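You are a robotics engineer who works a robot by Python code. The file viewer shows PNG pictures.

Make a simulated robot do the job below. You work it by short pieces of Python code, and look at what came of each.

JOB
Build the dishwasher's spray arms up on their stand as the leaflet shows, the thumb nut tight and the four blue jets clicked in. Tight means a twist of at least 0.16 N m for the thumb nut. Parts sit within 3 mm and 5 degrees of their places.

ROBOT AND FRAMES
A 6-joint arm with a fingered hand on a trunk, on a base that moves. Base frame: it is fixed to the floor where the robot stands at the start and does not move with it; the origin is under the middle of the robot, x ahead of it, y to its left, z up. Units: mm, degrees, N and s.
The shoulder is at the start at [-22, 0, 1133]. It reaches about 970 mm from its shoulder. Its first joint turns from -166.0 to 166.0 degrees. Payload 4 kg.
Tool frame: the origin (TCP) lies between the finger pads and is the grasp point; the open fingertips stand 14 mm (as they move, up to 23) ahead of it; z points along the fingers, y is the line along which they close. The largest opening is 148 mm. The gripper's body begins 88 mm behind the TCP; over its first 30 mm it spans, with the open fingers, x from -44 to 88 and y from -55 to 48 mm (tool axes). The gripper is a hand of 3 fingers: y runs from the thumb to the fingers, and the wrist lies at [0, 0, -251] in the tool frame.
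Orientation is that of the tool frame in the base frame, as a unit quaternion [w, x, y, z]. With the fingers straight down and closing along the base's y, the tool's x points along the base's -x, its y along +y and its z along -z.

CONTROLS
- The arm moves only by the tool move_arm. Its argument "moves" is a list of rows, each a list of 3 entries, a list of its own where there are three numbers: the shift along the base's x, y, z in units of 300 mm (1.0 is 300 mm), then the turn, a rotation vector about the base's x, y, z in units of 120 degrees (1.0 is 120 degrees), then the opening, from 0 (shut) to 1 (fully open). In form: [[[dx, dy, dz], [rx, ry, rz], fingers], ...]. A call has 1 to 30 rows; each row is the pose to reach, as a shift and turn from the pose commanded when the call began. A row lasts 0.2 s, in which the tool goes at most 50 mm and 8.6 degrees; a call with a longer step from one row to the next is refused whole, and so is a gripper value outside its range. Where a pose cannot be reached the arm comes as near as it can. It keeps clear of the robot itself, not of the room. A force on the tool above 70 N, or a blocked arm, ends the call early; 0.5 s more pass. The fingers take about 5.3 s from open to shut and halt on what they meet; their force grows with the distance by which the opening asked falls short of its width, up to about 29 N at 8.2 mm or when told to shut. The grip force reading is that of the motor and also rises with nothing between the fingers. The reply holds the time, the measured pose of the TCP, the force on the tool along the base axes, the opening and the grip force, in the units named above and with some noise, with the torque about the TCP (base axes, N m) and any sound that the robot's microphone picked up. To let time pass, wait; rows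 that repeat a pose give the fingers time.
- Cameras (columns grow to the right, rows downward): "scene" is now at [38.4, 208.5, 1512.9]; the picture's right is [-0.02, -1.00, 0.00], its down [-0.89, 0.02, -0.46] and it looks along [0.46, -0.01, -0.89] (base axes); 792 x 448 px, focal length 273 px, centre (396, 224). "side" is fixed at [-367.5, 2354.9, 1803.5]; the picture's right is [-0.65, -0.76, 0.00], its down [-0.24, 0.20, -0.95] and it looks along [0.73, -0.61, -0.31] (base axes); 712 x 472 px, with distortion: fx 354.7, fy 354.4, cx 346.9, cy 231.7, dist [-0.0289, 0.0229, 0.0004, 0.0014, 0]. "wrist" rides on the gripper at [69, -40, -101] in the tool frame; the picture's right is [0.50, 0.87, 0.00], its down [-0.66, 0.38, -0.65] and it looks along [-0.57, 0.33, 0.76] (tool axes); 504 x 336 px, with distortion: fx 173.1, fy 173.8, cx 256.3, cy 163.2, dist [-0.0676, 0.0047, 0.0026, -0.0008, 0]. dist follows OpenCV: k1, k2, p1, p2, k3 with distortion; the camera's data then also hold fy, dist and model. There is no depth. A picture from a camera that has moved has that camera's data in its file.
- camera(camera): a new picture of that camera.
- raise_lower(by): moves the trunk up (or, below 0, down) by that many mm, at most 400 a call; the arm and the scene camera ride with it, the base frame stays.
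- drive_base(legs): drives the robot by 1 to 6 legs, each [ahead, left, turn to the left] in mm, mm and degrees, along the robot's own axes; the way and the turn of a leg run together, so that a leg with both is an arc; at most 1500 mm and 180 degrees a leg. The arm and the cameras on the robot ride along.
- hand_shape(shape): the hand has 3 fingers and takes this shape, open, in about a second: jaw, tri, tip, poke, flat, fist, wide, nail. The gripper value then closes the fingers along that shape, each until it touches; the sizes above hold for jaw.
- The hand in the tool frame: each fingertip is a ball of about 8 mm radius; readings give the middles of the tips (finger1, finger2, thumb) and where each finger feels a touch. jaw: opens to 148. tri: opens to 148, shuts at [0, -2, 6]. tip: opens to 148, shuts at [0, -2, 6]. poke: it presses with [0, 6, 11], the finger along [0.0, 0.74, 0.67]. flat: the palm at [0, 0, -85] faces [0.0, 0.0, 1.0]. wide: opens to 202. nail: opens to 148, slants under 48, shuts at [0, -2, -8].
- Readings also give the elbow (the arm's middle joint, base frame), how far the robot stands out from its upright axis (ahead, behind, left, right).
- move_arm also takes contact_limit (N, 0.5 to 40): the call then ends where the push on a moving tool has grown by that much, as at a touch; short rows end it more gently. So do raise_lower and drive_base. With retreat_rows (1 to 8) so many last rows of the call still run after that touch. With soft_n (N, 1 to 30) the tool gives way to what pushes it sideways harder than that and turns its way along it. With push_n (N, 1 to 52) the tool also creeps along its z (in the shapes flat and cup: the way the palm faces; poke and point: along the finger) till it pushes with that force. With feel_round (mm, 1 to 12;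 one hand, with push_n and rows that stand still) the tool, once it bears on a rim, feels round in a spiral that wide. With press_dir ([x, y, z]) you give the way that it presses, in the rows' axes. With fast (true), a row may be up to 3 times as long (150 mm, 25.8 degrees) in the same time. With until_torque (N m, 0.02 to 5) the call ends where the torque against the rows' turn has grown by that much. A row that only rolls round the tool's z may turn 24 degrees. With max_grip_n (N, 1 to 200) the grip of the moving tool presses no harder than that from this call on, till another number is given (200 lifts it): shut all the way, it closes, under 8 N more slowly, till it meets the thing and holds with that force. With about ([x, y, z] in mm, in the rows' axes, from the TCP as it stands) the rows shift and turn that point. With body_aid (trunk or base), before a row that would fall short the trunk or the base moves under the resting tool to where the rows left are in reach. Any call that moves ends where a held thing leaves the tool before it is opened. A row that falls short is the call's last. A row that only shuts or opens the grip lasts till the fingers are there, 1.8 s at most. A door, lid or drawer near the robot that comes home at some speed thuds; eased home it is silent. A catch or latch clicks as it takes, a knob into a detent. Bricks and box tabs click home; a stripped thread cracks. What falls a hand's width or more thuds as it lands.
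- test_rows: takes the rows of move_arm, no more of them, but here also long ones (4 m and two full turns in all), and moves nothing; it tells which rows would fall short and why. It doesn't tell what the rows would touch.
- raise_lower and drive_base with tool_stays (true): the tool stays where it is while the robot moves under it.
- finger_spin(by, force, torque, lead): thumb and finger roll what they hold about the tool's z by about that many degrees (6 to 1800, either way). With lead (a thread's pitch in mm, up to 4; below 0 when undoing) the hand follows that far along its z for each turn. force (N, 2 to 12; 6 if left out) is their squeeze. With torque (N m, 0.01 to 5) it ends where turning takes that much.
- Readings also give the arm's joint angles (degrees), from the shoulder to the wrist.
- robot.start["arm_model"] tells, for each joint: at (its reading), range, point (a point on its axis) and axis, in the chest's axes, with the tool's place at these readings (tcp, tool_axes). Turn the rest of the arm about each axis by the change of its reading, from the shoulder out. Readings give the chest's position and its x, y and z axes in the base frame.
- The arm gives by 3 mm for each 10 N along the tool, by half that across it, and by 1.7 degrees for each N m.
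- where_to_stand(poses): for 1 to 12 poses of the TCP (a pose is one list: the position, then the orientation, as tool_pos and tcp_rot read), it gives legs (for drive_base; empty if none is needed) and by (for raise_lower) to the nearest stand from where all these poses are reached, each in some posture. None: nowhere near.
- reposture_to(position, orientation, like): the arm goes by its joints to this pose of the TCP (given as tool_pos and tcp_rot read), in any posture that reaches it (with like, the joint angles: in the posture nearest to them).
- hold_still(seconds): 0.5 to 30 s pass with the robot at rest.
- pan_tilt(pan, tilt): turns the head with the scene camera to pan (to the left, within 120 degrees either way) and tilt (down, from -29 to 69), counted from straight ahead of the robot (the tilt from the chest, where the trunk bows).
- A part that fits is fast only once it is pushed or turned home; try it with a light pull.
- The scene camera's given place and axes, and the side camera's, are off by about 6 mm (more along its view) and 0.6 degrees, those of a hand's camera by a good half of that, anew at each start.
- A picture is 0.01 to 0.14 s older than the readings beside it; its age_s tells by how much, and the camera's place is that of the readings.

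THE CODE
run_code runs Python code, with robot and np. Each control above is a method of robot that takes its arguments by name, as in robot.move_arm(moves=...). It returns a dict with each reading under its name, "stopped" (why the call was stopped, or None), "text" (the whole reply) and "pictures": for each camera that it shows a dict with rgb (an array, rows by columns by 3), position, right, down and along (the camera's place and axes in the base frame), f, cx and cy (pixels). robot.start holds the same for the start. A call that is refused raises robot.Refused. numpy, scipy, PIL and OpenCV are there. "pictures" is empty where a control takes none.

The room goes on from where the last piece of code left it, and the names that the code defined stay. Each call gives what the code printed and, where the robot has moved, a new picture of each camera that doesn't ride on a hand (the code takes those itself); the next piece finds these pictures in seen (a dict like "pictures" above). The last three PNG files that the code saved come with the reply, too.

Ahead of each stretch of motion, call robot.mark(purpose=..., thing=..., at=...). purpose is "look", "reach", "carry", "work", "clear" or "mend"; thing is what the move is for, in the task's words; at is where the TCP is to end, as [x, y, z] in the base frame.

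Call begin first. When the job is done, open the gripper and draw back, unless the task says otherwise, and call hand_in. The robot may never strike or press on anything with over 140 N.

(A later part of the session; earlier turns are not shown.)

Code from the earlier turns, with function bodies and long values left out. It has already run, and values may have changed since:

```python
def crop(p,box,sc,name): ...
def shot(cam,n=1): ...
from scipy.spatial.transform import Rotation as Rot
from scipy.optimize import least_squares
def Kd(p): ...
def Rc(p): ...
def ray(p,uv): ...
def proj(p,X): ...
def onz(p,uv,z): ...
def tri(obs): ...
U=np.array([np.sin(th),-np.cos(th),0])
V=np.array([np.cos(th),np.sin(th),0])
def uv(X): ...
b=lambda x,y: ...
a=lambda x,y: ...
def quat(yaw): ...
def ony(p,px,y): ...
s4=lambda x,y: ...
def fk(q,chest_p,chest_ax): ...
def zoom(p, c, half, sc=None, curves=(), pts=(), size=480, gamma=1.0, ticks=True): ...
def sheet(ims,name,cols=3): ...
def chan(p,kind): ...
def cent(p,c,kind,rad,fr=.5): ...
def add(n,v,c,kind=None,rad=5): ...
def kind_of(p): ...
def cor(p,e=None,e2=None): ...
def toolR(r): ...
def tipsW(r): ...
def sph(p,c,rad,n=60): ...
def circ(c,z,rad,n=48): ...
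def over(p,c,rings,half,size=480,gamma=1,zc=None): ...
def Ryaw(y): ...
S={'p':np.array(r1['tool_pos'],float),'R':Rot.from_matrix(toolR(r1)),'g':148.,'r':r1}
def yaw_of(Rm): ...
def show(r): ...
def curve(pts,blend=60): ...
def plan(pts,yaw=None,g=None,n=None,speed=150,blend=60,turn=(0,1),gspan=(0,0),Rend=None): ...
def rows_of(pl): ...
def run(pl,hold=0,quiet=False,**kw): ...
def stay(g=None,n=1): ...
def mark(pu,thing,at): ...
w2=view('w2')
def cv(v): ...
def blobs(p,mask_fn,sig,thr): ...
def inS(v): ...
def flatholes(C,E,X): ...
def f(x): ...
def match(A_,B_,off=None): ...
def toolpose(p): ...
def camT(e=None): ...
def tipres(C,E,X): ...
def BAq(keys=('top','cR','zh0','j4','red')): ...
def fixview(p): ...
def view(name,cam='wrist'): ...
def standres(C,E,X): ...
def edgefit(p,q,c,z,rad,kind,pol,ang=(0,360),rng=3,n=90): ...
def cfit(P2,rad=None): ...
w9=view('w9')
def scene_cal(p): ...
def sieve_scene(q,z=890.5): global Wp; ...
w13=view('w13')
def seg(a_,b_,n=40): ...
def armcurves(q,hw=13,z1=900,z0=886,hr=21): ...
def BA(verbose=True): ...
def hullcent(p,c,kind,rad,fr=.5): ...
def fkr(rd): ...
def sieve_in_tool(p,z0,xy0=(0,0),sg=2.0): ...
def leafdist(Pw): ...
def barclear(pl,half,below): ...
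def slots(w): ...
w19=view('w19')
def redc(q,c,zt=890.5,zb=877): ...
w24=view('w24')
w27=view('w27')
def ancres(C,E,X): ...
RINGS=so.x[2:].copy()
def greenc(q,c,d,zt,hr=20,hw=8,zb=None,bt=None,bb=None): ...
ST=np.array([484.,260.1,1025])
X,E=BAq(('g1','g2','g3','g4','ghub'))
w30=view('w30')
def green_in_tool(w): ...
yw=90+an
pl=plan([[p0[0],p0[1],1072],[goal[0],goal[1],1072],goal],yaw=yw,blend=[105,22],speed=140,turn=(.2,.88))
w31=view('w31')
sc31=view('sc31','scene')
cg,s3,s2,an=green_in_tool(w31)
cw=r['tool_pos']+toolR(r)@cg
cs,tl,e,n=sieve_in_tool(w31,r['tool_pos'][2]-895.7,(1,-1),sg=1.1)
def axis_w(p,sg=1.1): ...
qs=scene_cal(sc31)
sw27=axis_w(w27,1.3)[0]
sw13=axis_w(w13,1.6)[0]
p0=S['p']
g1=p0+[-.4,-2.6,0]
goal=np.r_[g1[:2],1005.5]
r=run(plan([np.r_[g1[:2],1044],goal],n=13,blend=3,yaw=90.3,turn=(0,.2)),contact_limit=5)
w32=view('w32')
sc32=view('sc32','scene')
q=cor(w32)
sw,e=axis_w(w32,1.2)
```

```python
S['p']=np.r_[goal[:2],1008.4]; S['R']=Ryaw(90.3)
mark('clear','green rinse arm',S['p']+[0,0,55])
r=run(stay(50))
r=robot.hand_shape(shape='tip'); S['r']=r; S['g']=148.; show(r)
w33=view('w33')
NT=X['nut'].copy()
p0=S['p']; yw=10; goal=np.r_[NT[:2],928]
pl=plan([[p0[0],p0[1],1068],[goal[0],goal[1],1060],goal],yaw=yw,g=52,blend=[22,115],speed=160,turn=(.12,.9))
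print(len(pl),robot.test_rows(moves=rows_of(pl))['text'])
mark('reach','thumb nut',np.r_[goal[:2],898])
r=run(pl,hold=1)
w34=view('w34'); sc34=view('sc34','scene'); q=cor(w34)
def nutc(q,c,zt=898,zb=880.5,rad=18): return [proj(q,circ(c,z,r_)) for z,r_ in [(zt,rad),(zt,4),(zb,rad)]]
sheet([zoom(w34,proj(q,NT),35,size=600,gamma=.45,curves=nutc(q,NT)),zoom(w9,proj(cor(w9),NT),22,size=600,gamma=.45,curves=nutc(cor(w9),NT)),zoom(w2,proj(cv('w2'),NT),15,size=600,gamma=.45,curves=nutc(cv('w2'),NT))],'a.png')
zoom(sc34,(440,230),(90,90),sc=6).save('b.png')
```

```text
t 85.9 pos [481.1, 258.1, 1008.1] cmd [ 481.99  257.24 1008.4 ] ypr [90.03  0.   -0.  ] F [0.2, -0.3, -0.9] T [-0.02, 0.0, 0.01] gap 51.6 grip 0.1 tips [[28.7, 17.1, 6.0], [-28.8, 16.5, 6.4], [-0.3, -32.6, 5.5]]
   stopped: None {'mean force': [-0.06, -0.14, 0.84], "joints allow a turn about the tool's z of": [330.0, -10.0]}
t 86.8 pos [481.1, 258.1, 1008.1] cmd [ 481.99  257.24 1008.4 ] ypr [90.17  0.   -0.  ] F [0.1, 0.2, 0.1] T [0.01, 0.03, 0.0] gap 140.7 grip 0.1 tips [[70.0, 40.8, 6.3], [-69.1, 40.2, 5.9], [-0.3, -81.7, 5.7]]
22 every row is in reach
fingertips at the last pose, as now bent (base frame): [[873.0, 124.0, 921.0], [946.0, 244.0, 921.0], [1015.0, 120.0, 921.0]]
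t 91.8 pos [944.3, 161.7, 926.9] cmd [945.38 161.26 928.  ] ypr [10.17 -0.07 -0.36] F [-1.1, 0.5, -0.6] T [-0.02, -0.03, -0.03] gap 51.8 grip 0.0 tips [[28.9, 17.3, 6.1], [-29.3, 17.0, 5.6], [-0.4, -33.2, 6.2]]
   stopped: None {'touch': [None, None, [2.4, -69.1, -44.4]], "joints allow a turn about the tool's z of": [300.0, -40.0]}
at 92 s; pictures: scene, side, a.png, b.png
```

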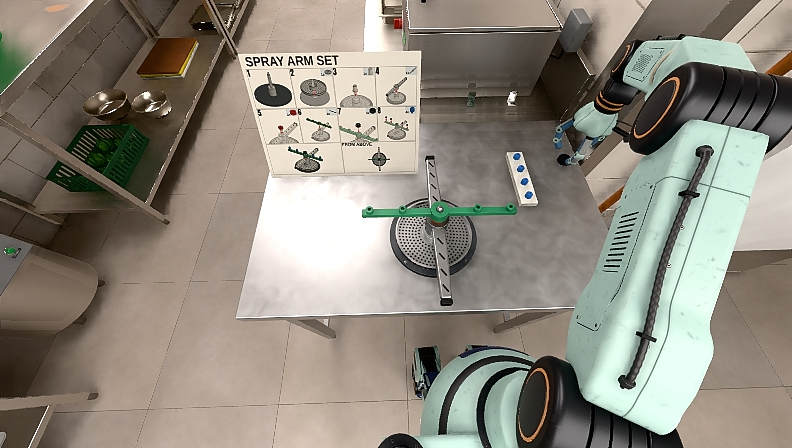

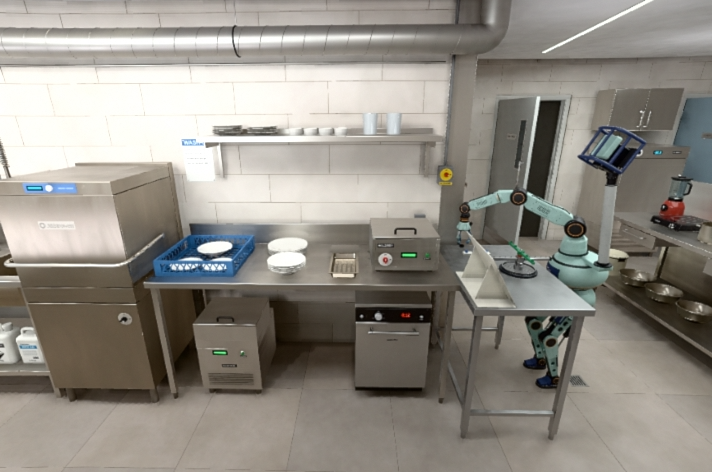

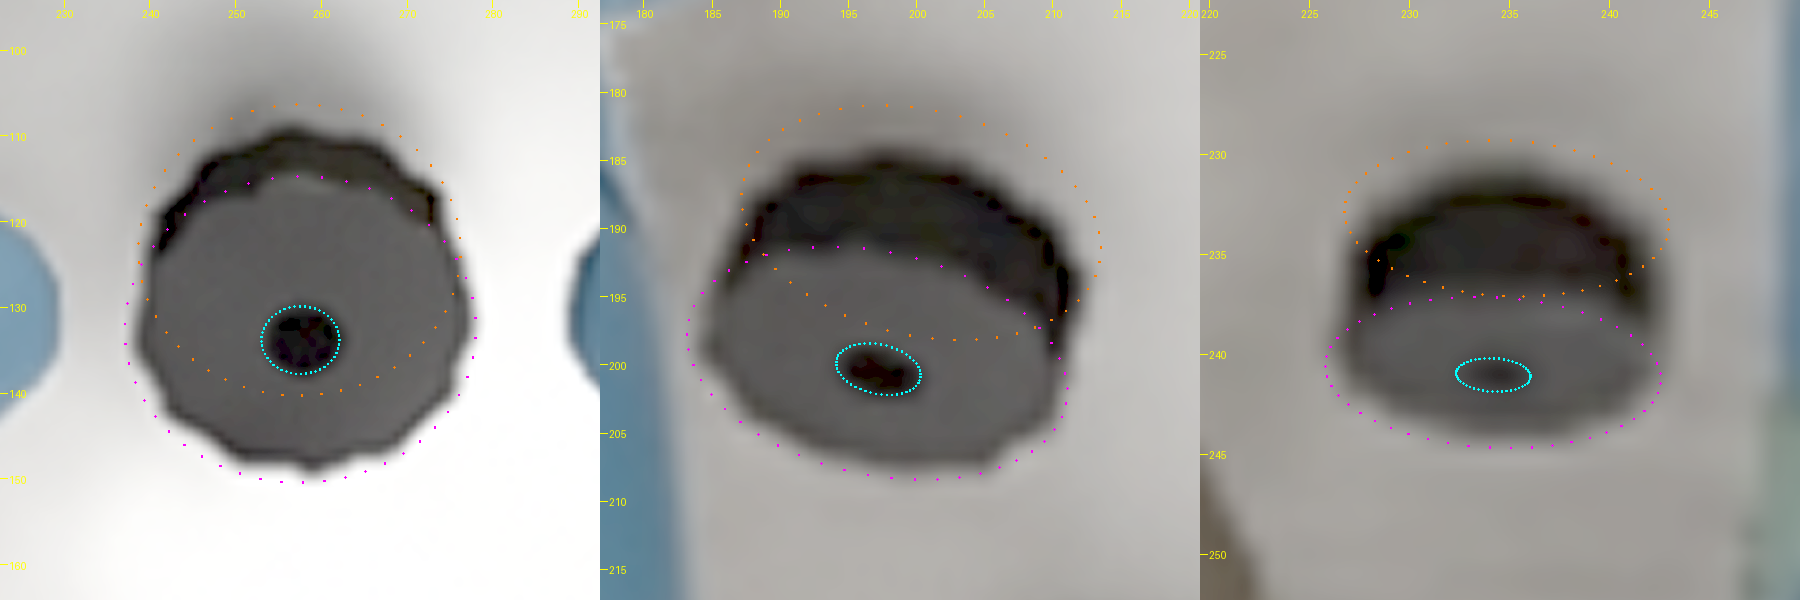

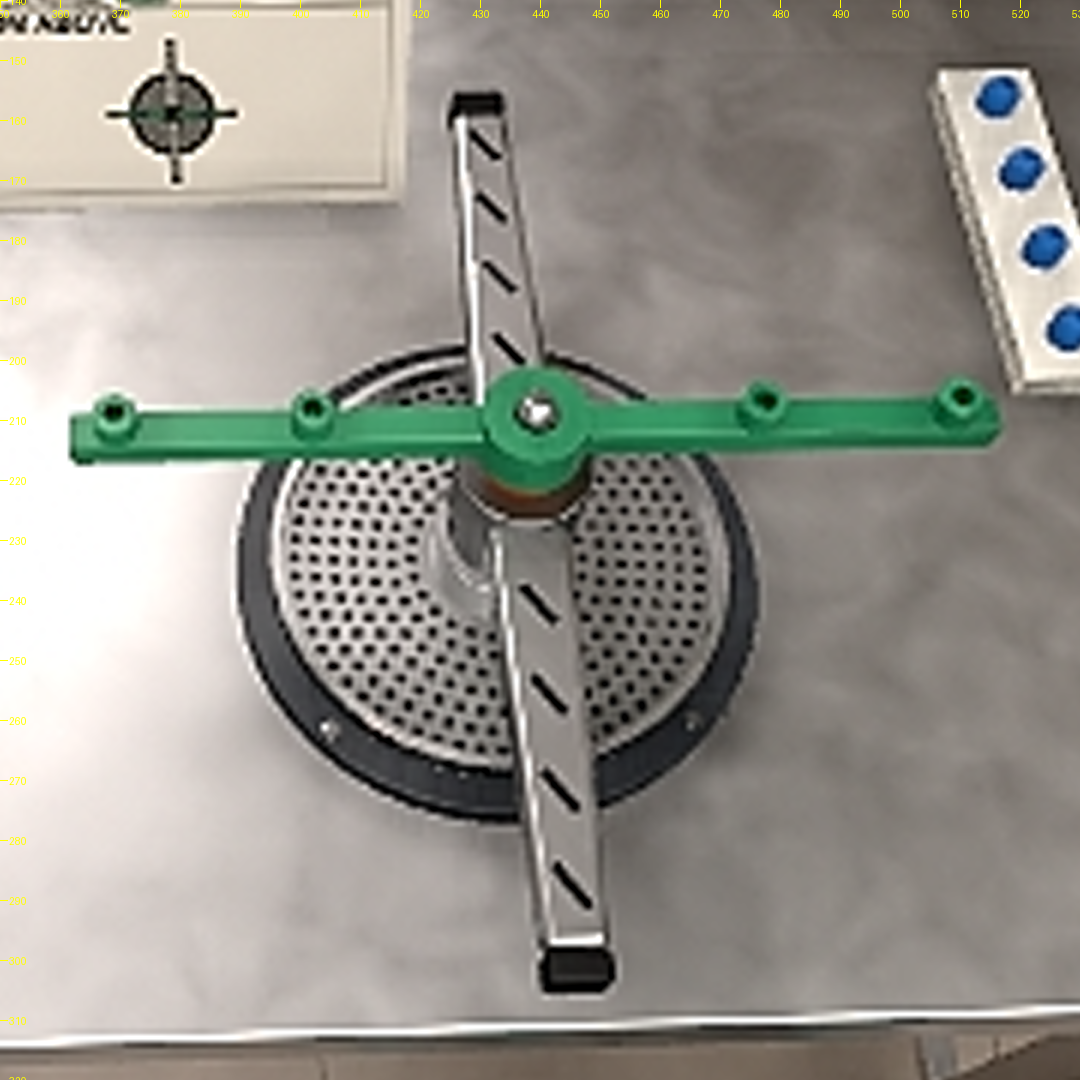

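```python
tp=r['tool_pos']+toolR(r)@np.array(r['touch'][2]); print(tp,uv(tp)); print(r['text'])
zoom(w34,(252,168),(252,168),sc=3,pts=[proj(cor(w34),tp)]).save('a.png')
qs=scene_cal(sc34)
sheet([zoom(p,(600,120),(80,110),sc=4.5,pts=[proj(qs,tp)],curves=[proj(qs,seg(np.r_[tp[:2],0],np.r_[tp[:2],1300],60))]) for p in (sc34,sc32)],'b.png')
sd=shot('side'); zoom(sd,(470,220),(70,70),sc=7,pts=[proj(sd,tp)]).save('c.png')
```

```text
[1002.02  123.99  971.6 ] [668.31 756.82 971.6 ]
time: 91.8
tool_pos: [944.3, 161.7, 926.9]
tcp_rot: [-0.001, -0.49, 0.872, -0.003]
ft_force: [-1.1, 0.5, -0.6]
torque: [-0.02, -0.03, -0.03]
finger_gap: 51.8
finger_force: 0.0
shape: tip
fingertips: [[28.9, 17.3, 6.1], [-29.3, 17.0, 5.6], [-0.4, -33.2, 6.2]]
touch: [-, -, [2.4, -69.1, -44.4]]
joint angles: [26.9, 52.3, 0.0, 57.2, 3.3, 64.1, -128.3]
elbow: [638.7, 47.3, 1293.2]
joints allow a turn about the tool's z of: [300.0, -40.0]
trunk travel left (down, up): [-282.0, 35.0]
robot x, y, heading: [339.4, -69.6, 48.3]
stands out: [635.0, 273.0, 336.0, 371.0]
chest position: [305.4, -107.1, 1136.5]
chest axes: [[0.6583, 0.7423, -0.1248], [-0.7482, 0.6635, -0.0001], [0.0828, 0.0934, 0.9922]]
head pan, tilt: [-1.3, 62.3]
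at 92 s; pictures: a.png, b.png, c.png
```

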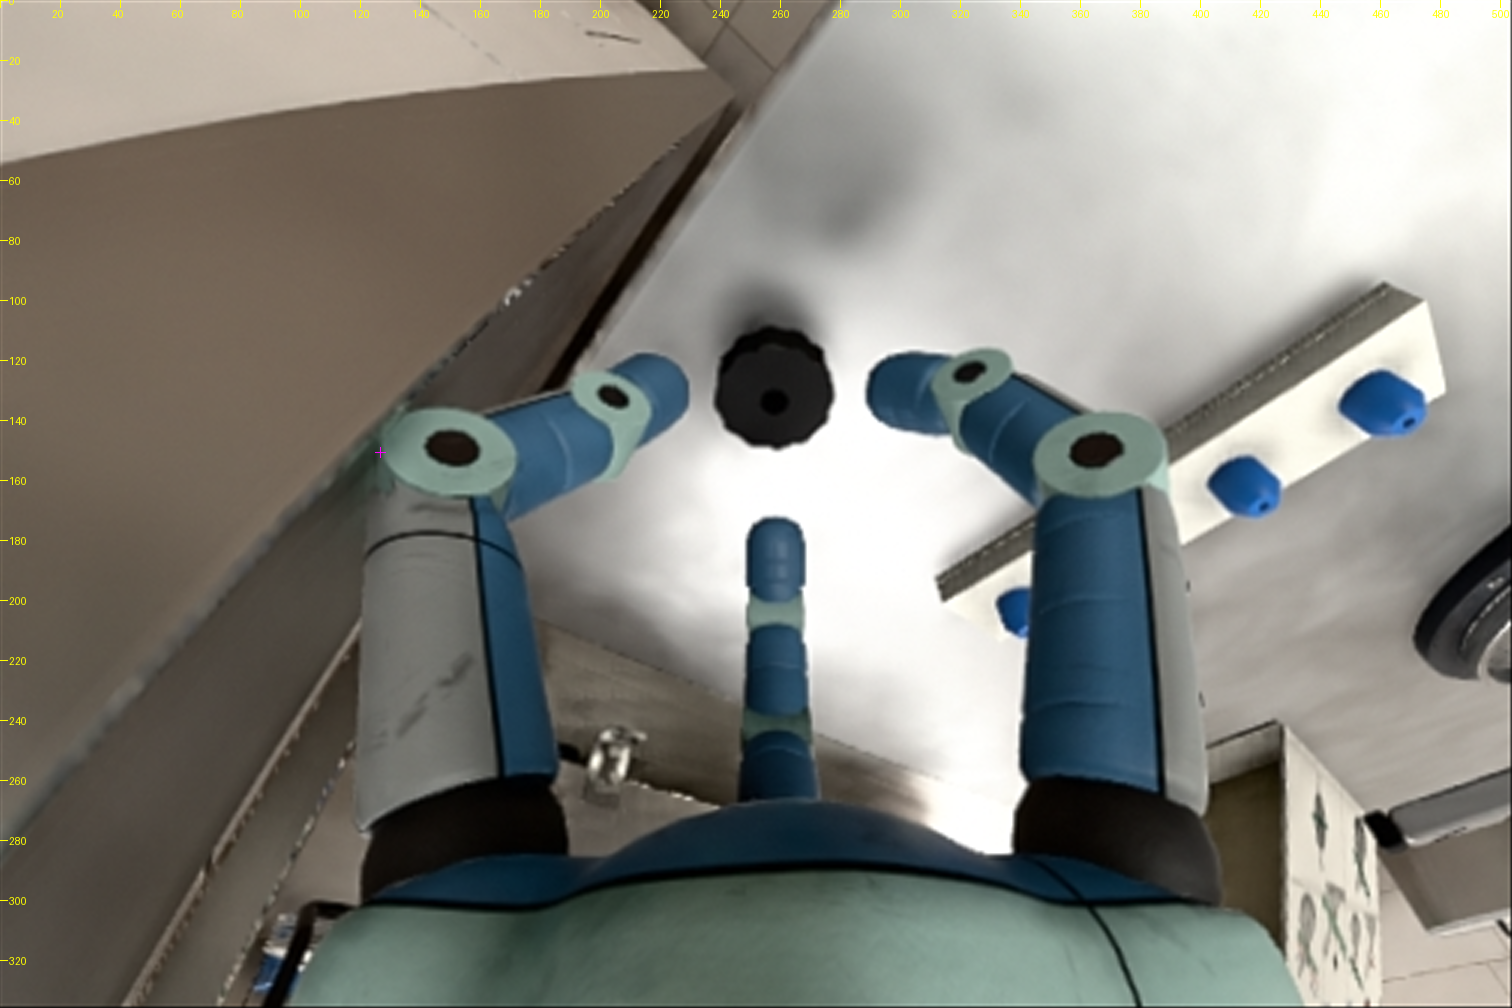

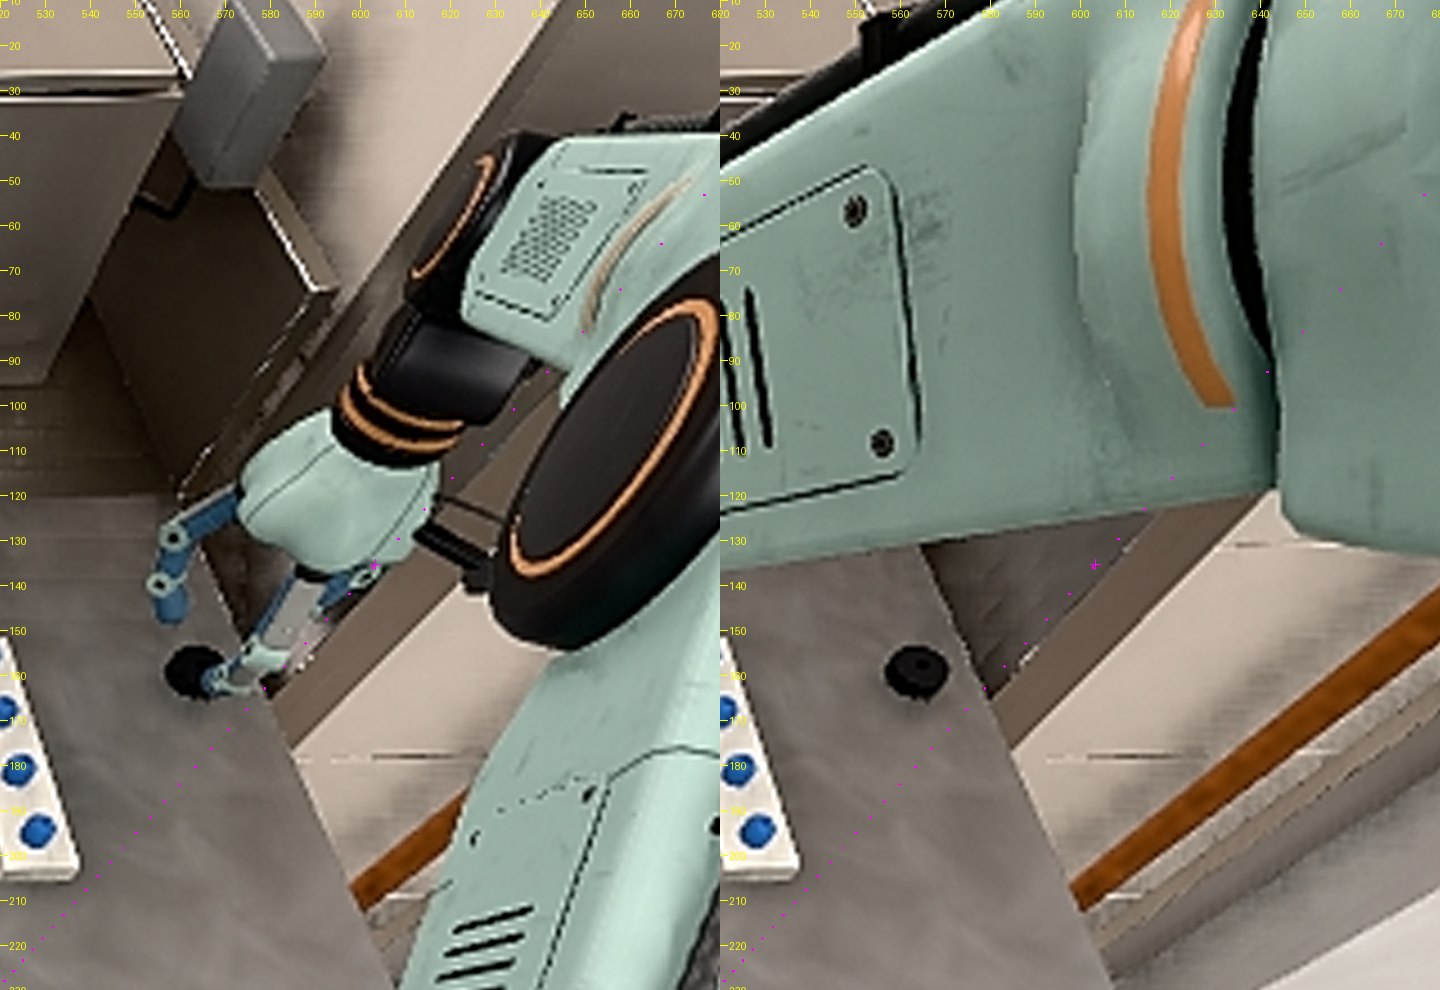

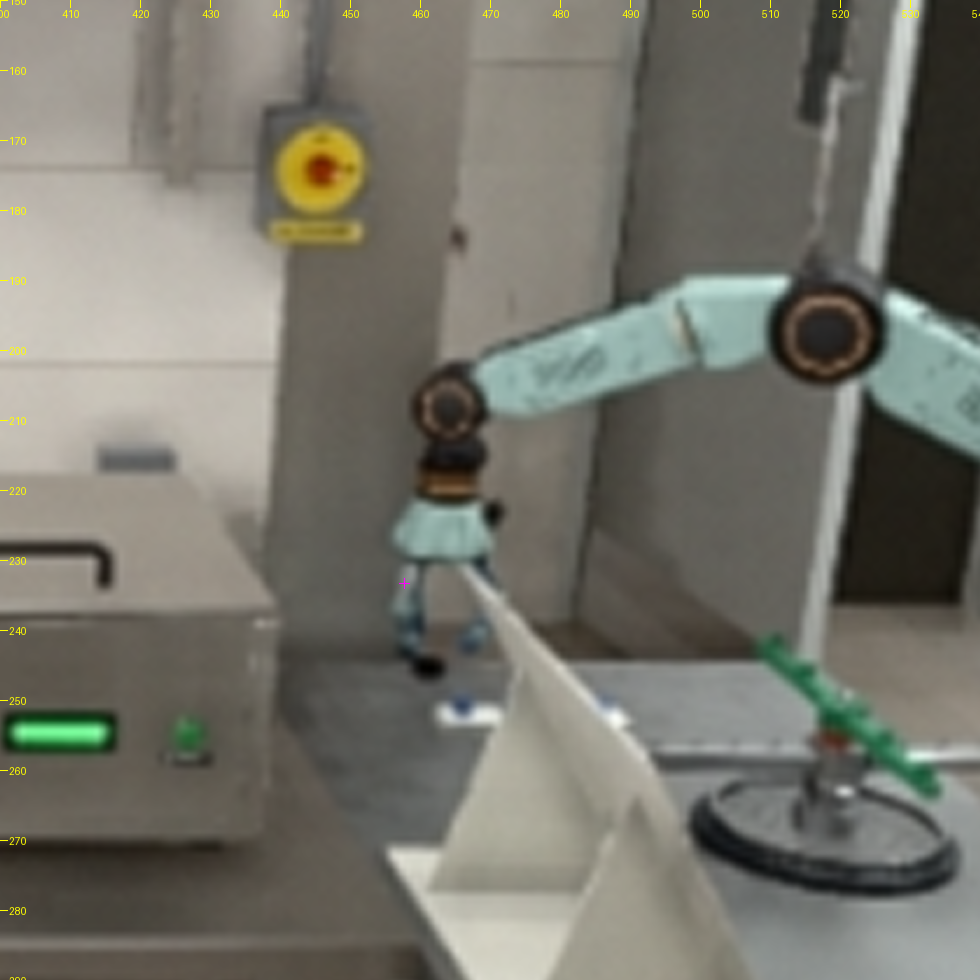

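```python
NT=onz(cor(w34),cent(w34,(257.8,134),'dark',6.5),897.7); print(NT)
goal=S['p']+(NT-Ryaw(-25).apply([1,0,0])-r['tool_pos']); print(goal)
p0=S['p']
pl=plan([p0-5*U-[0,0,2],np.r_[(p0-5*U)[:2],912],goal],yaw=-25,g=45,n=8,blend=4,turn=(.14,.7))
mark('mend','thumb nut',goal)
r=run(pl)
w35=view('w35'); q=cor(w35); chk=toolR(r).T@(onz(q,cent(w35,proj(q,NT),'dark',7),NT[2])-r['tool_pos']); print(chk)
if np.linalg.norm(chk[:2]-[1,0])<3.5 and not r.get('touch'):
    mark('reach','thumb nut',goal)
    r=run(stay(0,2),max_grip_n=12)
w36=view('w36')
sheet([zoom(w,(258,150),50,size=700,gamma=.5,curves=nutc(cor(w),NT,NT[2],885.5,16.5)) for w in (w35,w36)],'a.png')
```

```text
[945.02 161.42 897.7 ]
[947.02 161.38 898.8 ]
t 95.1 pos [945.2, 161.9, 899.2] cmd [947.02 161.38 898.8 ] ypr [-24.96   0.09  -0.14] F [0.0, -0.7, 0.7] T [-0.01, 0.0, 0.0] gap 44.6 grip 0.1 tips [[26.2, 15.6, 6.5], [-25.8, 14.8, 6.3], [-0.6, -30.6, 6.1]]
   stopped: None {"joints allow a turn about the tool's z of": [260.0, -80.0]}
[-0.17  0.62  1.5 ]
t 96.5 pos [945.3, 161.9, 899.2] cmd [947.02 161.38 898.8 ] ypr [-24.96   0.09  -0.14] F [0.3, -0.5, -0.2] T [0.0, 0.02, 0.06] gap 30.4 grip 8.5 tips [[21.4, 11.4, 6.1], [-19.2, 11.6, 4.6], [-0.4, -22.0, 5.3]]
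   stopped: None {'mean force': [-0.05, 0.07, 0.21], 'touch': [[16.8, 10.2, 6.8], [-14.5, 9.6, 5.3], [1.5, -16.4, 6.4]], "joints allow a turn about the tool's z of": [260.0, -80.0]}
at 97 s; pictures: scene, side, a.png
```

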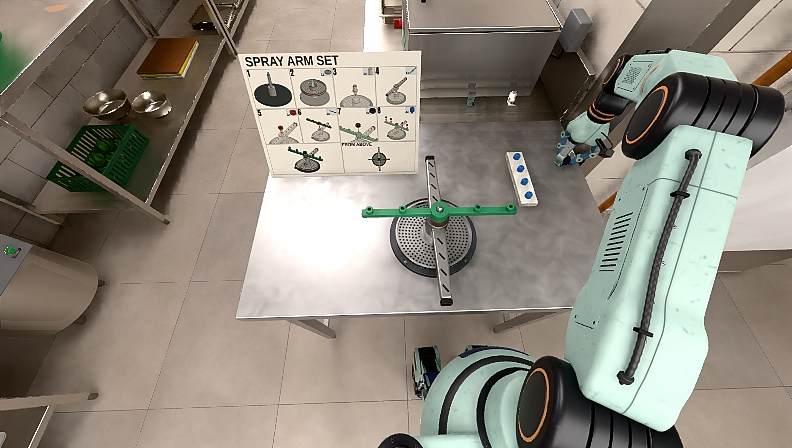

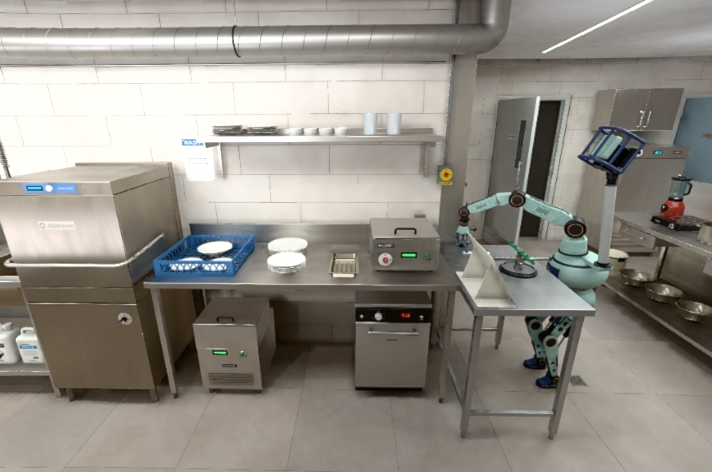

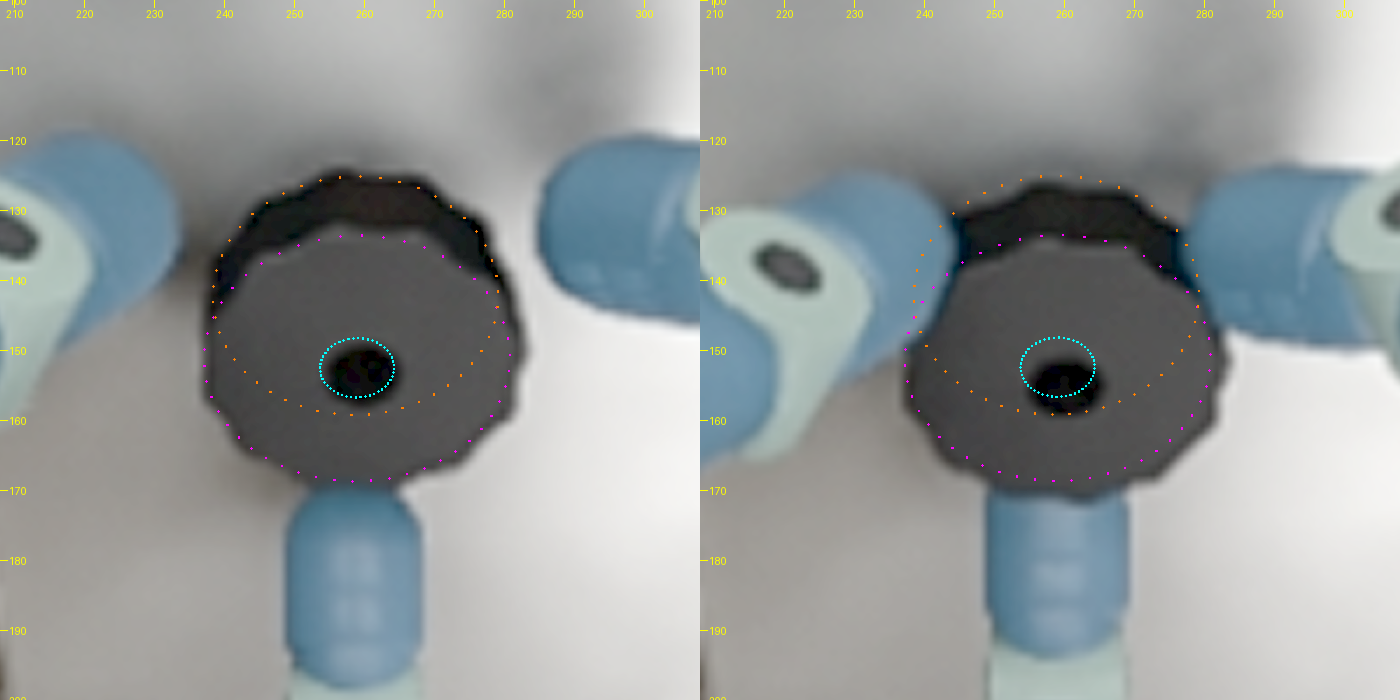

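```python
cn=onz(camT(),cent(w36,(260.3,155.4),'dark',7),0); print(cn)
yw=88
goal=np.r_[ST[:2]-Ryaw(yw).apply(cn)[:2],1051]
p0=S['p']
pl=plan([np.r_[(p0-30*U-15*V)[:2],1070],[goal[0],goal[1],1074],goal],yaw=yw,blend=[130,22],speed=150,turn=(.27,.93))
print(len(pl),np.array([uv(x[0]) for x in pl]).T.round(0),robot.test_rows(moves=rows_of(pl))['text'])
mark('carry','thumb nut',np.r_[goal[:2],1044])
r=run(pl,hold=1)
w37=view('w37'); sc37=view('sc37','scene'); q=cor(w37)
cn=onz(camT(),cent(w37,(260.3,155.4),'dark',7),0); cw=r['tool_pos']+toolR(r)@cn; print(cn,cw)
sw,e=axis_w(w37); print(sw,e)
qs=scene_cal(sc37)
sheet([zoom(w37,(260,135),50,size=800,gamma=.5,curves=nutc(q,cw,cw[2],cw[2]-12.3,16.5)+[proj(q,circ(sw,z+sw[2]-895.7,rad)) for z,rad in [(1014,19.5),(1027,3)]]),
zoom(sc37,(440,205),25,size=800,gamma=.5,curves=nutc(qs,cw,cw[2],cw[2]-12.3,16.5)+[proj(qs,circ(ST,1014,19.5))])],'a.png')
```

```text
[-0.43  1.06  0.  ]
Traceback (most recent call last):
  File "code59", line 7, in <module>
    print(len(pl),np.array([uv(x[0]) for x in pl]).T.round(0),robot.test_rows(moves=rows_of(pl))['text'])
                                                              ~~~~~~~~~~~~~~~^^^^^^^^^^^^^^^^^^^
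Refused: the rows must be a list of 1 to 30 entries
at 97 s; pictures: none, as the robot has not moved
```

```python
pl=plan([np.r_[(p0-50*U-25*V)[:2],1070],[goal[0],goal[1],1074],goal],yaw=yw,blend=[130,22],speed=150,turn=(.1,.98))
print(len(pl),np.array([uv(x[0]) for x in pl]).T.round(0),robot.test_rows(moves=rows_of(pl))['text'])
mark('carry','thumb nut',np.r_[goal[:2],1044])
r=run(pl,hold=1)
w37=view('w37'); sc37=view('sc37','scene'); q=cor(w37)
cn=onz(camT(),cent(w37,(260.3,155.4),'dark',7),0); cw=r['tool_pos']+toolR(r)@cn; print(cn,cw)
sw,e=axis_w(w37); print(sw,e)
qs=scene_cal(sc37)
sheet([zoom(w37,(260,135),50,size=800,gamma=.5,curves=nutc(q,cw,cw[2],cw[2]-12.3,16.5)+[proj(q,circ(sw,z+sw[2]-895.7,rad)) for z,rad in [(1014,19.5),(1027,3)]]),
zoom(sc37,(440,205),25,size=800,gamma=.5,curves=nutc(qs,cw,cw[2],cw[2]-12.3,16.5)+[proj(qs,circ(ST,1014,19.5))])],'a.png')
```

```text
28 [[ 602.  600.  598.  595.  590.  584.  576.  564.  548.  528.  505.  480.  455.  429.  404.  378.  352.  327.  301.  276.  253.  233.  216.  202.  194.  191.
   191.  191.]
 [ 748.  747.  746.  744.  742.  739.  735.  729.  720.  709.  696.  682.  668.  653.  638.  624.  609.  594.  580.  565.  552.  541.  531.  523.  518.  517.
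   517.  517.]
 [ 900.  905.  914.  926.  941.  959.  980. 1002. 1025. 1043. 1057. 1066. 1070. 1071. 1072. 1072. 1072. 1072. 1073. 1073. 1073. 1074. 1074. 1073. 1066. 1058.
  1053. 1051.]] every row is in reach
fingertips at the last pose, as now bent (base frame): [[491.0, 239.0, 1044.0], [461.0, 267.0, 1045.0], [499.0, 278.0, 1044.0]]
t 102.5 pos [484.8, 262.9, 1050.8] cmd [ 485.05  260.57 1051.  ] ypr [88.07  0.17 -0.43] F [-1.5, -0.7, 0.0] T [-0.01, -0.01, -0.03] gap 30.4 grip 12.0 tips [[19.5, 11.7, 5.0], [-19.2, 11.6, 4.6], [-0.5, -20.9, 6.7]]
   stopped: None {'touch': [[15.5, 10.2, 4.7], [-15.3, 9.1, 5.4], [1.1, -15.9, 6.7]], "joints allow a turn about the tool's z of": [330.0, -10.0]}
[-0.58  1.16  0.  ] [ 483.58  262.45 1050.81]
[484.3  260.6  895.72] 0.07383878468960958
at 103 s; pictures: scene, side, a.png
```

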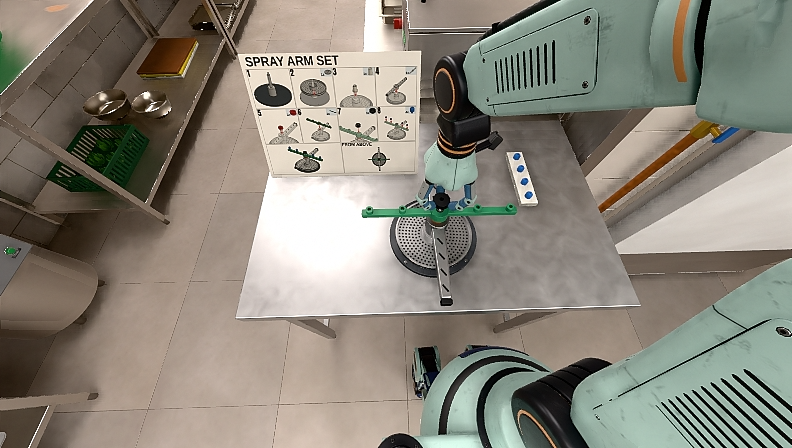

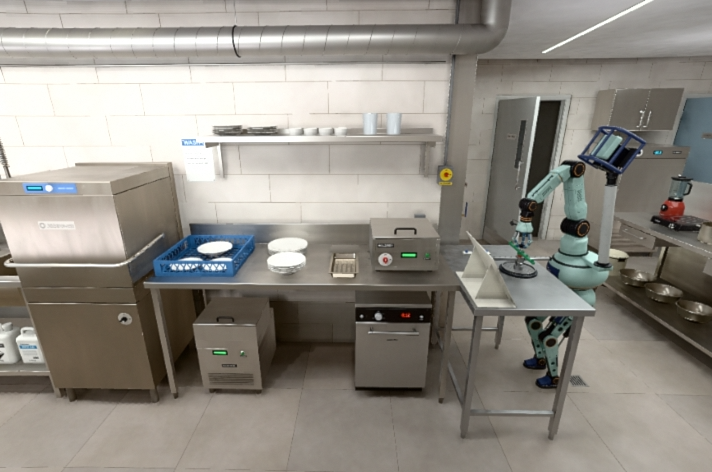

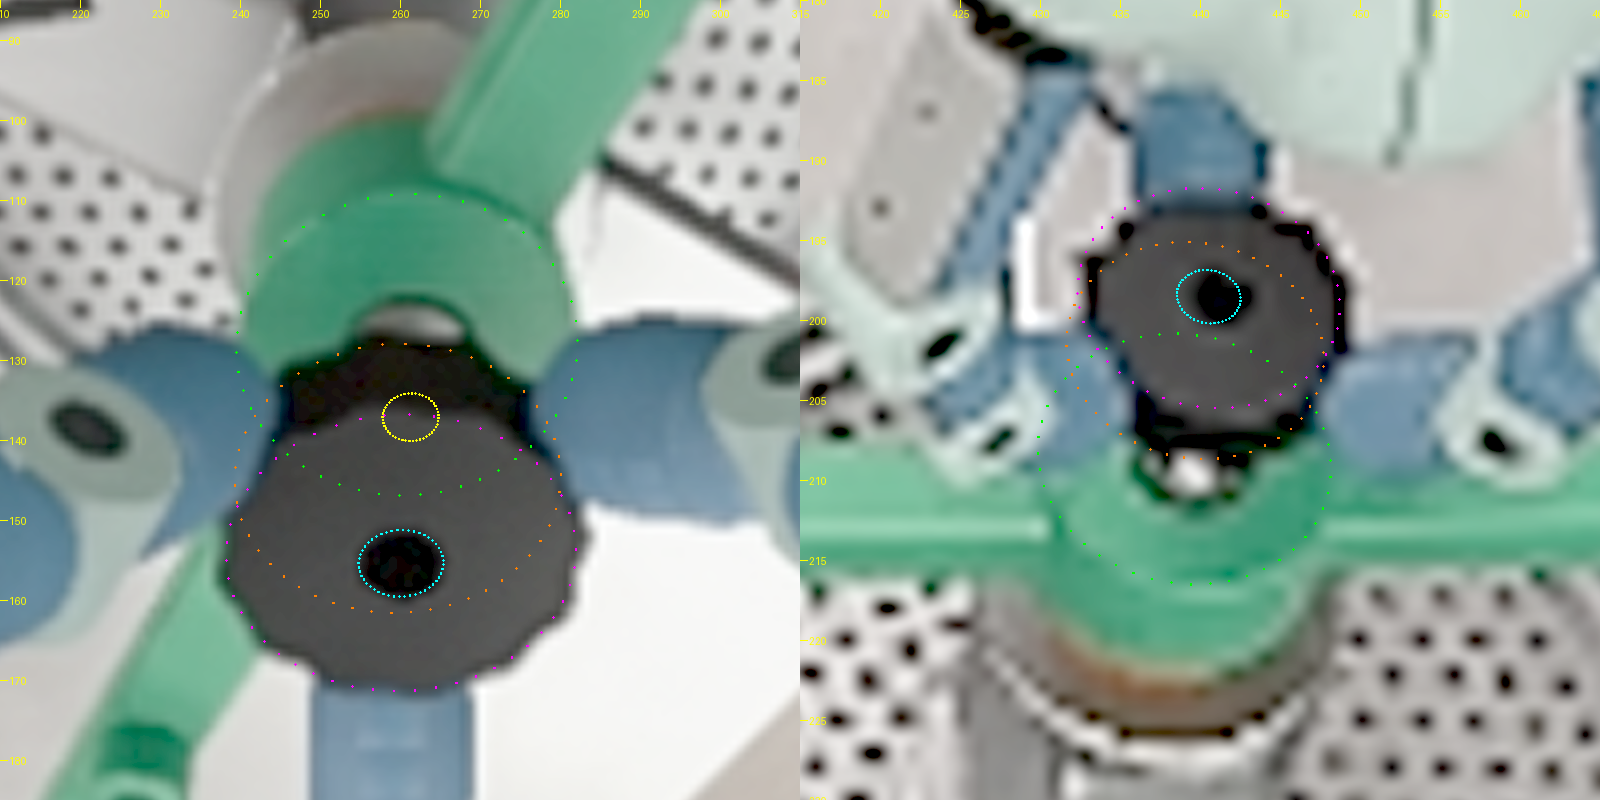

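```python
p0=S['p']; g1=p0+[.3,-1.8,0]; goal=np.r_[g1[:2],1038]
mark('carry','thumb nut',np.r_[goal[:2],1042])
r=run(plan([np.r_[g1[:2],1048],goal],n=9,blend=2),contact_limit=4)
S['p']=np.r_[goal[:2],S['p'][2]]; S['R']=Ryaw(88)
def nutview(tag,zt=0):
    w=view('w'+tag); sc=view('sc'+tag,'scene'); q=cor(w); r=S['r']
    cn=onz(camT(),cent(w,(260.3,155.4),'dark',7),zt); cw=r['tool_pos']+toolR(r)@cn; sw,e=axis_w(w); print('nut',cn,cw,'axis',sw,round(e,3),'axis in tool',toolR(r).T@(np.r_[sw[:2],r['tool_pos'][2]]-r['tool_pos']),'tcp over sieve',r['tool_pos'][2]-sw[2])
    qs=scene_cal(sc)
    sheet([zoom(w,(260,145),50,size=700,gamma=.5,curves=nutc(q,cw,cw[2],cw[2]-12.3,16.5)+[proj(q,circ(sw,z+sw[2]-895.7,rad)) for z,rad in [(1014,19.5)]]),
    zoom(sc,(440,205),25,size=700,gamma=.5,curves=[proj(qs,circ(ST,1014,19.5))])],'a.png')
    return w,sw
w38,sw=nutview('38')
```

```text
t 105.0 pos [485.3, 261.4, 1038.7] cmd [ 485.3  261.4 1038.7] ypr [88.07 -0.26  0.02] F [0.4, 0.4, -0.6] T [-0.01, -0.03, -0.04] gap 30.6 grip 8.6 tips [[21.0, 11.7, 6.1], [-19.2, 11.6, 4.6], [-0.1, -21.9, 6.0]]
   stopped: stopped in row 9: the force on the tool changed by as much as was asked; the commanded pose now lies on the row's line, as far along as the tool got {'touch': [[16.1, 9.8, 6.6], [-15.8, 9.8, 4.9], [1.1, -16.1, 6.7]], "joints allow a turn about the tool's z of": [330.0, -10.0], 'stopped in row 9': "the force on the tool changed by as much as was asked; the commanded pose now lies on the row's line, as far along as the tool got"}
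nut [-0.55  1.01  0.  ] [ 484.21  261.04 1038.69] axis [484.71 261.18 896.24] 0.077 axis in tool [-0.28  0.57 -0.  ] tcp over sieve 142.46314838132628
at 105 s; pictures: scene, side, a.png
```

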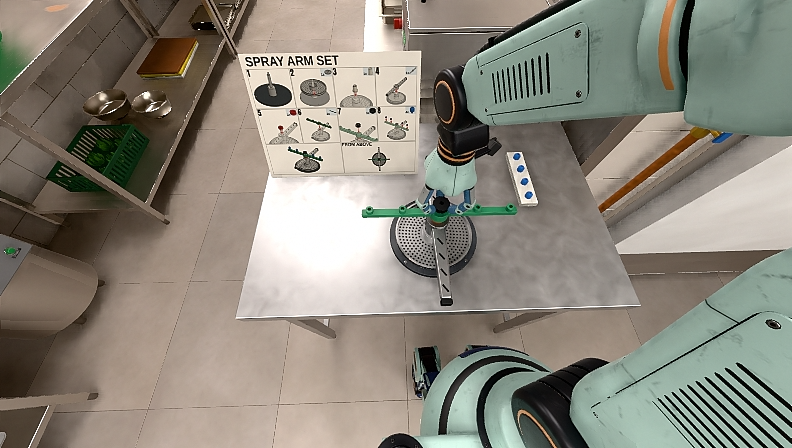

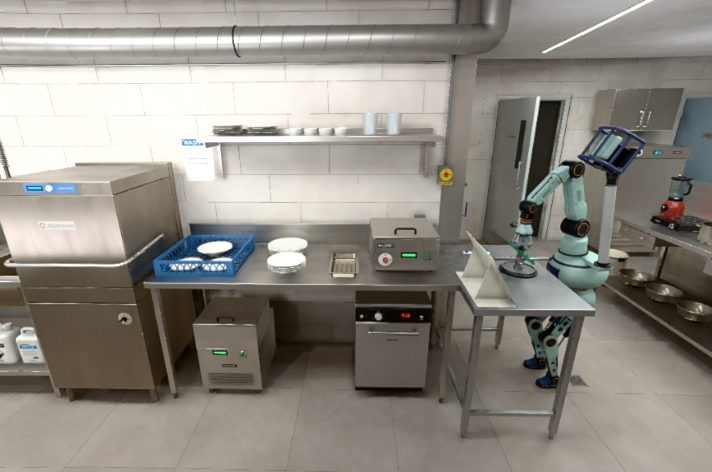

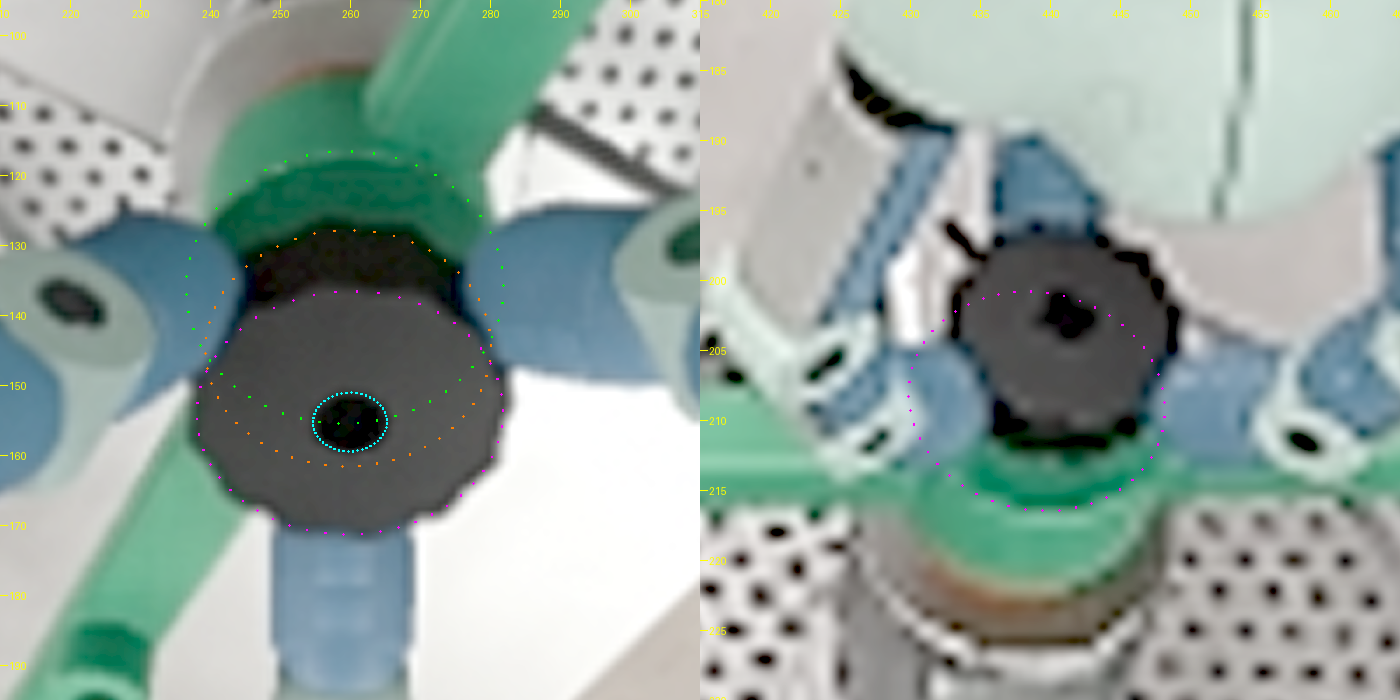

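```python
mark('work','thumb nut',S['p']-[0,0,1])
ang=np.r_[0,0,np.cumsum([6,12,18,18,18,18,18,18,18,18,12,6])]
pl=[(S['p'].copy(),np.array([0,0,-a_]),0) for a_ in ang]
keepxy=S['p'][:2].copy()
r=run(pl,push_n=3,until_torque=.2)
print(r['text'])
w39,sw=nutview('39')
```

```text
t 108.3 pos [484.5, 259.4, 1036.2] cmd [ 484.5  259.4 1036.2] ypr [-91.93  -0.11  -0.04] F [-1.5, -0.7, 2.3] T [-0.01, 0.05, 0.03] gap 30.7 grip 12.4 tips [[21.0, 11.7, 6.1], [-19.2, 11.6, 5.1], [-0.1, -21.9, 6.0]]
   stopped: None {'touch': [[16.2, 9.0, 6.2], [-14.5, 8.7, 5.2], [0.4, -16.6, 5.5]], "joints allow a turn about the tool's z of": [150.0, -190.0]}
time: 108.3
tool_pos: [484.5, 259.4, 1036.2]
tcp_rot: [0.001, 0.37, 0.929, 0.0]
ft_force: [-1.5, -0.7, 2.3]
torque: [-0.01, 0.05, 0.03]
finger_gap: 30.7
finger_force: 12.4
shape: tip
fingertips: [[21.0, 11.7, 6.1], [-19.2, 11.6, 5.1], [-0.1, -21.9, 6.0]]
touch: [[16.2, 9.0, 6.2], [-14.5, 8.7, 5.2], [0.4, -16.6, 5.5]]
joint angles: [-17.8, 3.1, 0.0, 123.1, -3.0, 47.0, 21.7]
elbow: [376.3, 1.3, 1495.6]
joints allow a turn about the tool's z of: [150.0, -190.0]
trunk travel left (down, up): [-282.0, 35.0]
robot x, y, heading: [339.4, -69.6, 48.3]
stands out: [398.0, 273.0, 336.0, 260.0]
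chest position: [305.1, -107.5, 1136.4]
chest axes: [[0.6584, 0.7424, -0.1243], [-0.7482, 0.6635, 0.0], [0.0825, 0.093, 0.9922]]
head pan, tilt: [-1.3, 62.3]
nut [-0.56  0.83  0.  ] [ 485.48  259.61 1036.2 ] axis [484.11 259.17 894.95] 0.077 axis in tool [ 0.13 -0.43 -0.  ] tcp over sieve 141.25433910038362
at 108 s; pictures: scene, side, a.png
```

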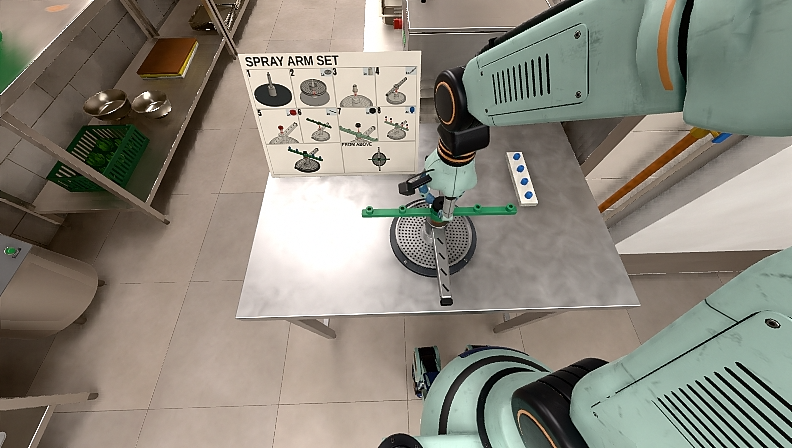

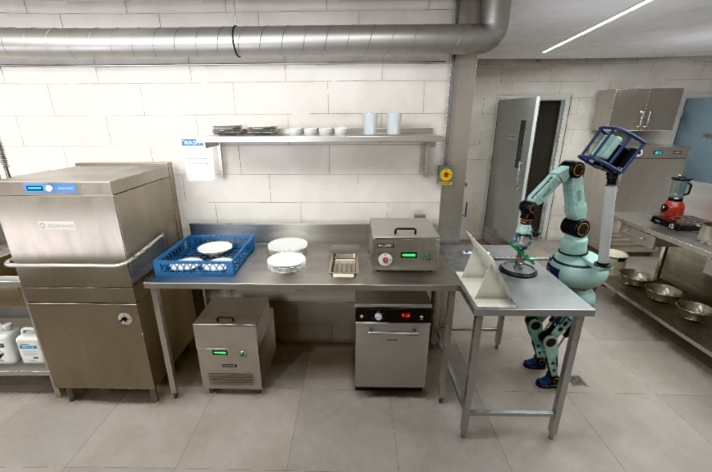

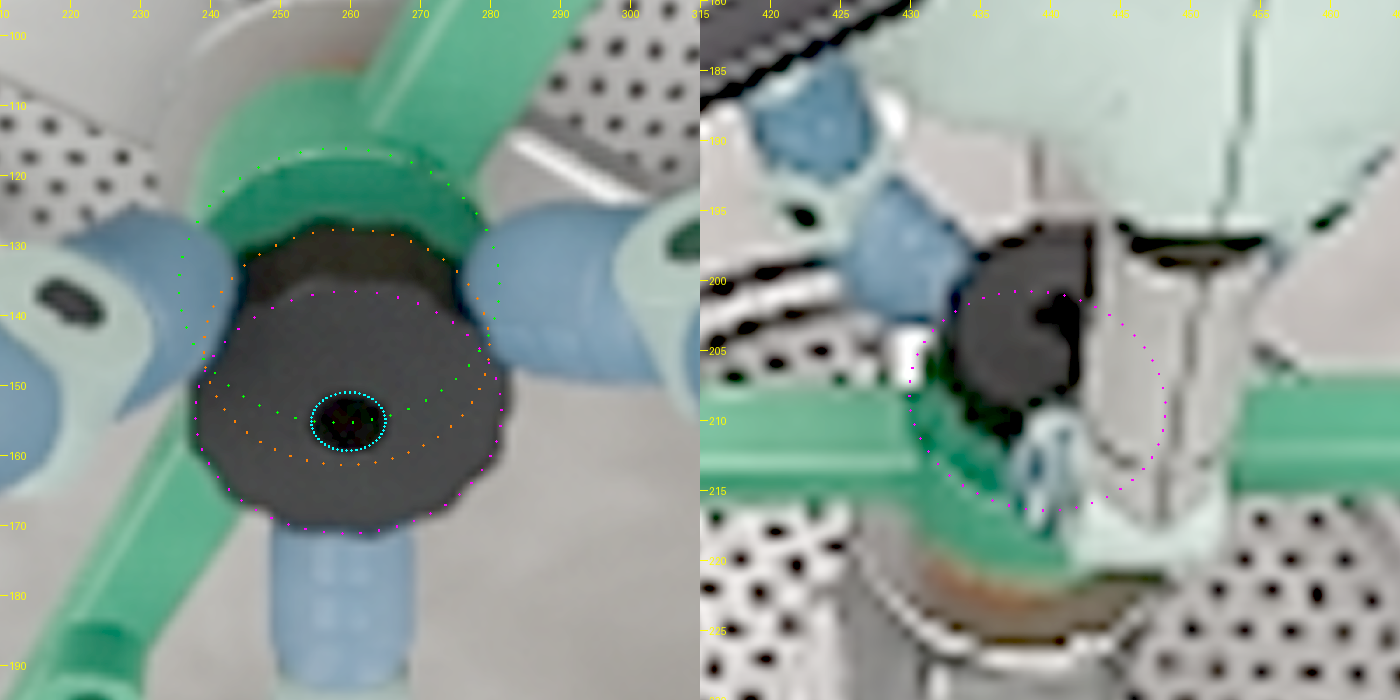

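```python
mark('work','thumb nut',S['p']-[0,0,4])
r=robot.finger_spin(by=1800,force=8,torque=.24,lead=1.25); S['r']=r; S['p']=np.array(r['tool_pos']); S['R']=Rot.from_matrix(toolR(r)); S['g']=r['finger_gap']
print(r['text'])
w40,sw=nutview('40')
```

```text
time: 167.1
tool_pos: [482.9, 259.5, 1029.5]
tcp_rot: [0.002, 0.999, 0.051, -0.003]
ft_force: [-0.5, 0.1, 0.3]
mean force: [0.65, 0.28, 0.24]
torque: [-0.02, -0.04, 0.0]
finger_gap: 39.9
finger_force: 0.0
shape: tip
fingertips: [[25.2, 14.4, 5.5], [-25.2, 14.5, 6.0], [0.3, -28.8, 6.0]]
joint angles: [-17.8, 3.8, 0.0, 123.3, -2.7, 46.5, 152.1]
elbow: [380.7, 6.4, 1495.1]
trunk travel left (down, up): [-282.0, 35.0]
robot x, y, heading: [339.4, -69.6, 48.3]
stands out: [449.0, 273.0, 336.0, 260.0]
chest position: [305.4, -107.2, 1136.5]
chest axes: [[0.6583, 0.7423, -0.1248], [-0.7482, 0.6635, 0.0], [0.0828, 0.0934, 0.9922]]
head pan, tilt: [-1.3, 62.3]
fingers rolled: 1210.0
strokes: 8
nut [-1.66  0.98  0.  ] [ 481.35  258.36 1029.51] axis [483.18 260.6  894.78] 0.069 axis in tool [ 0.39 -1.07 -0.01] tcp over sieve 134.72088531423094
at 167 s; pictures: scene, side, a.png
```

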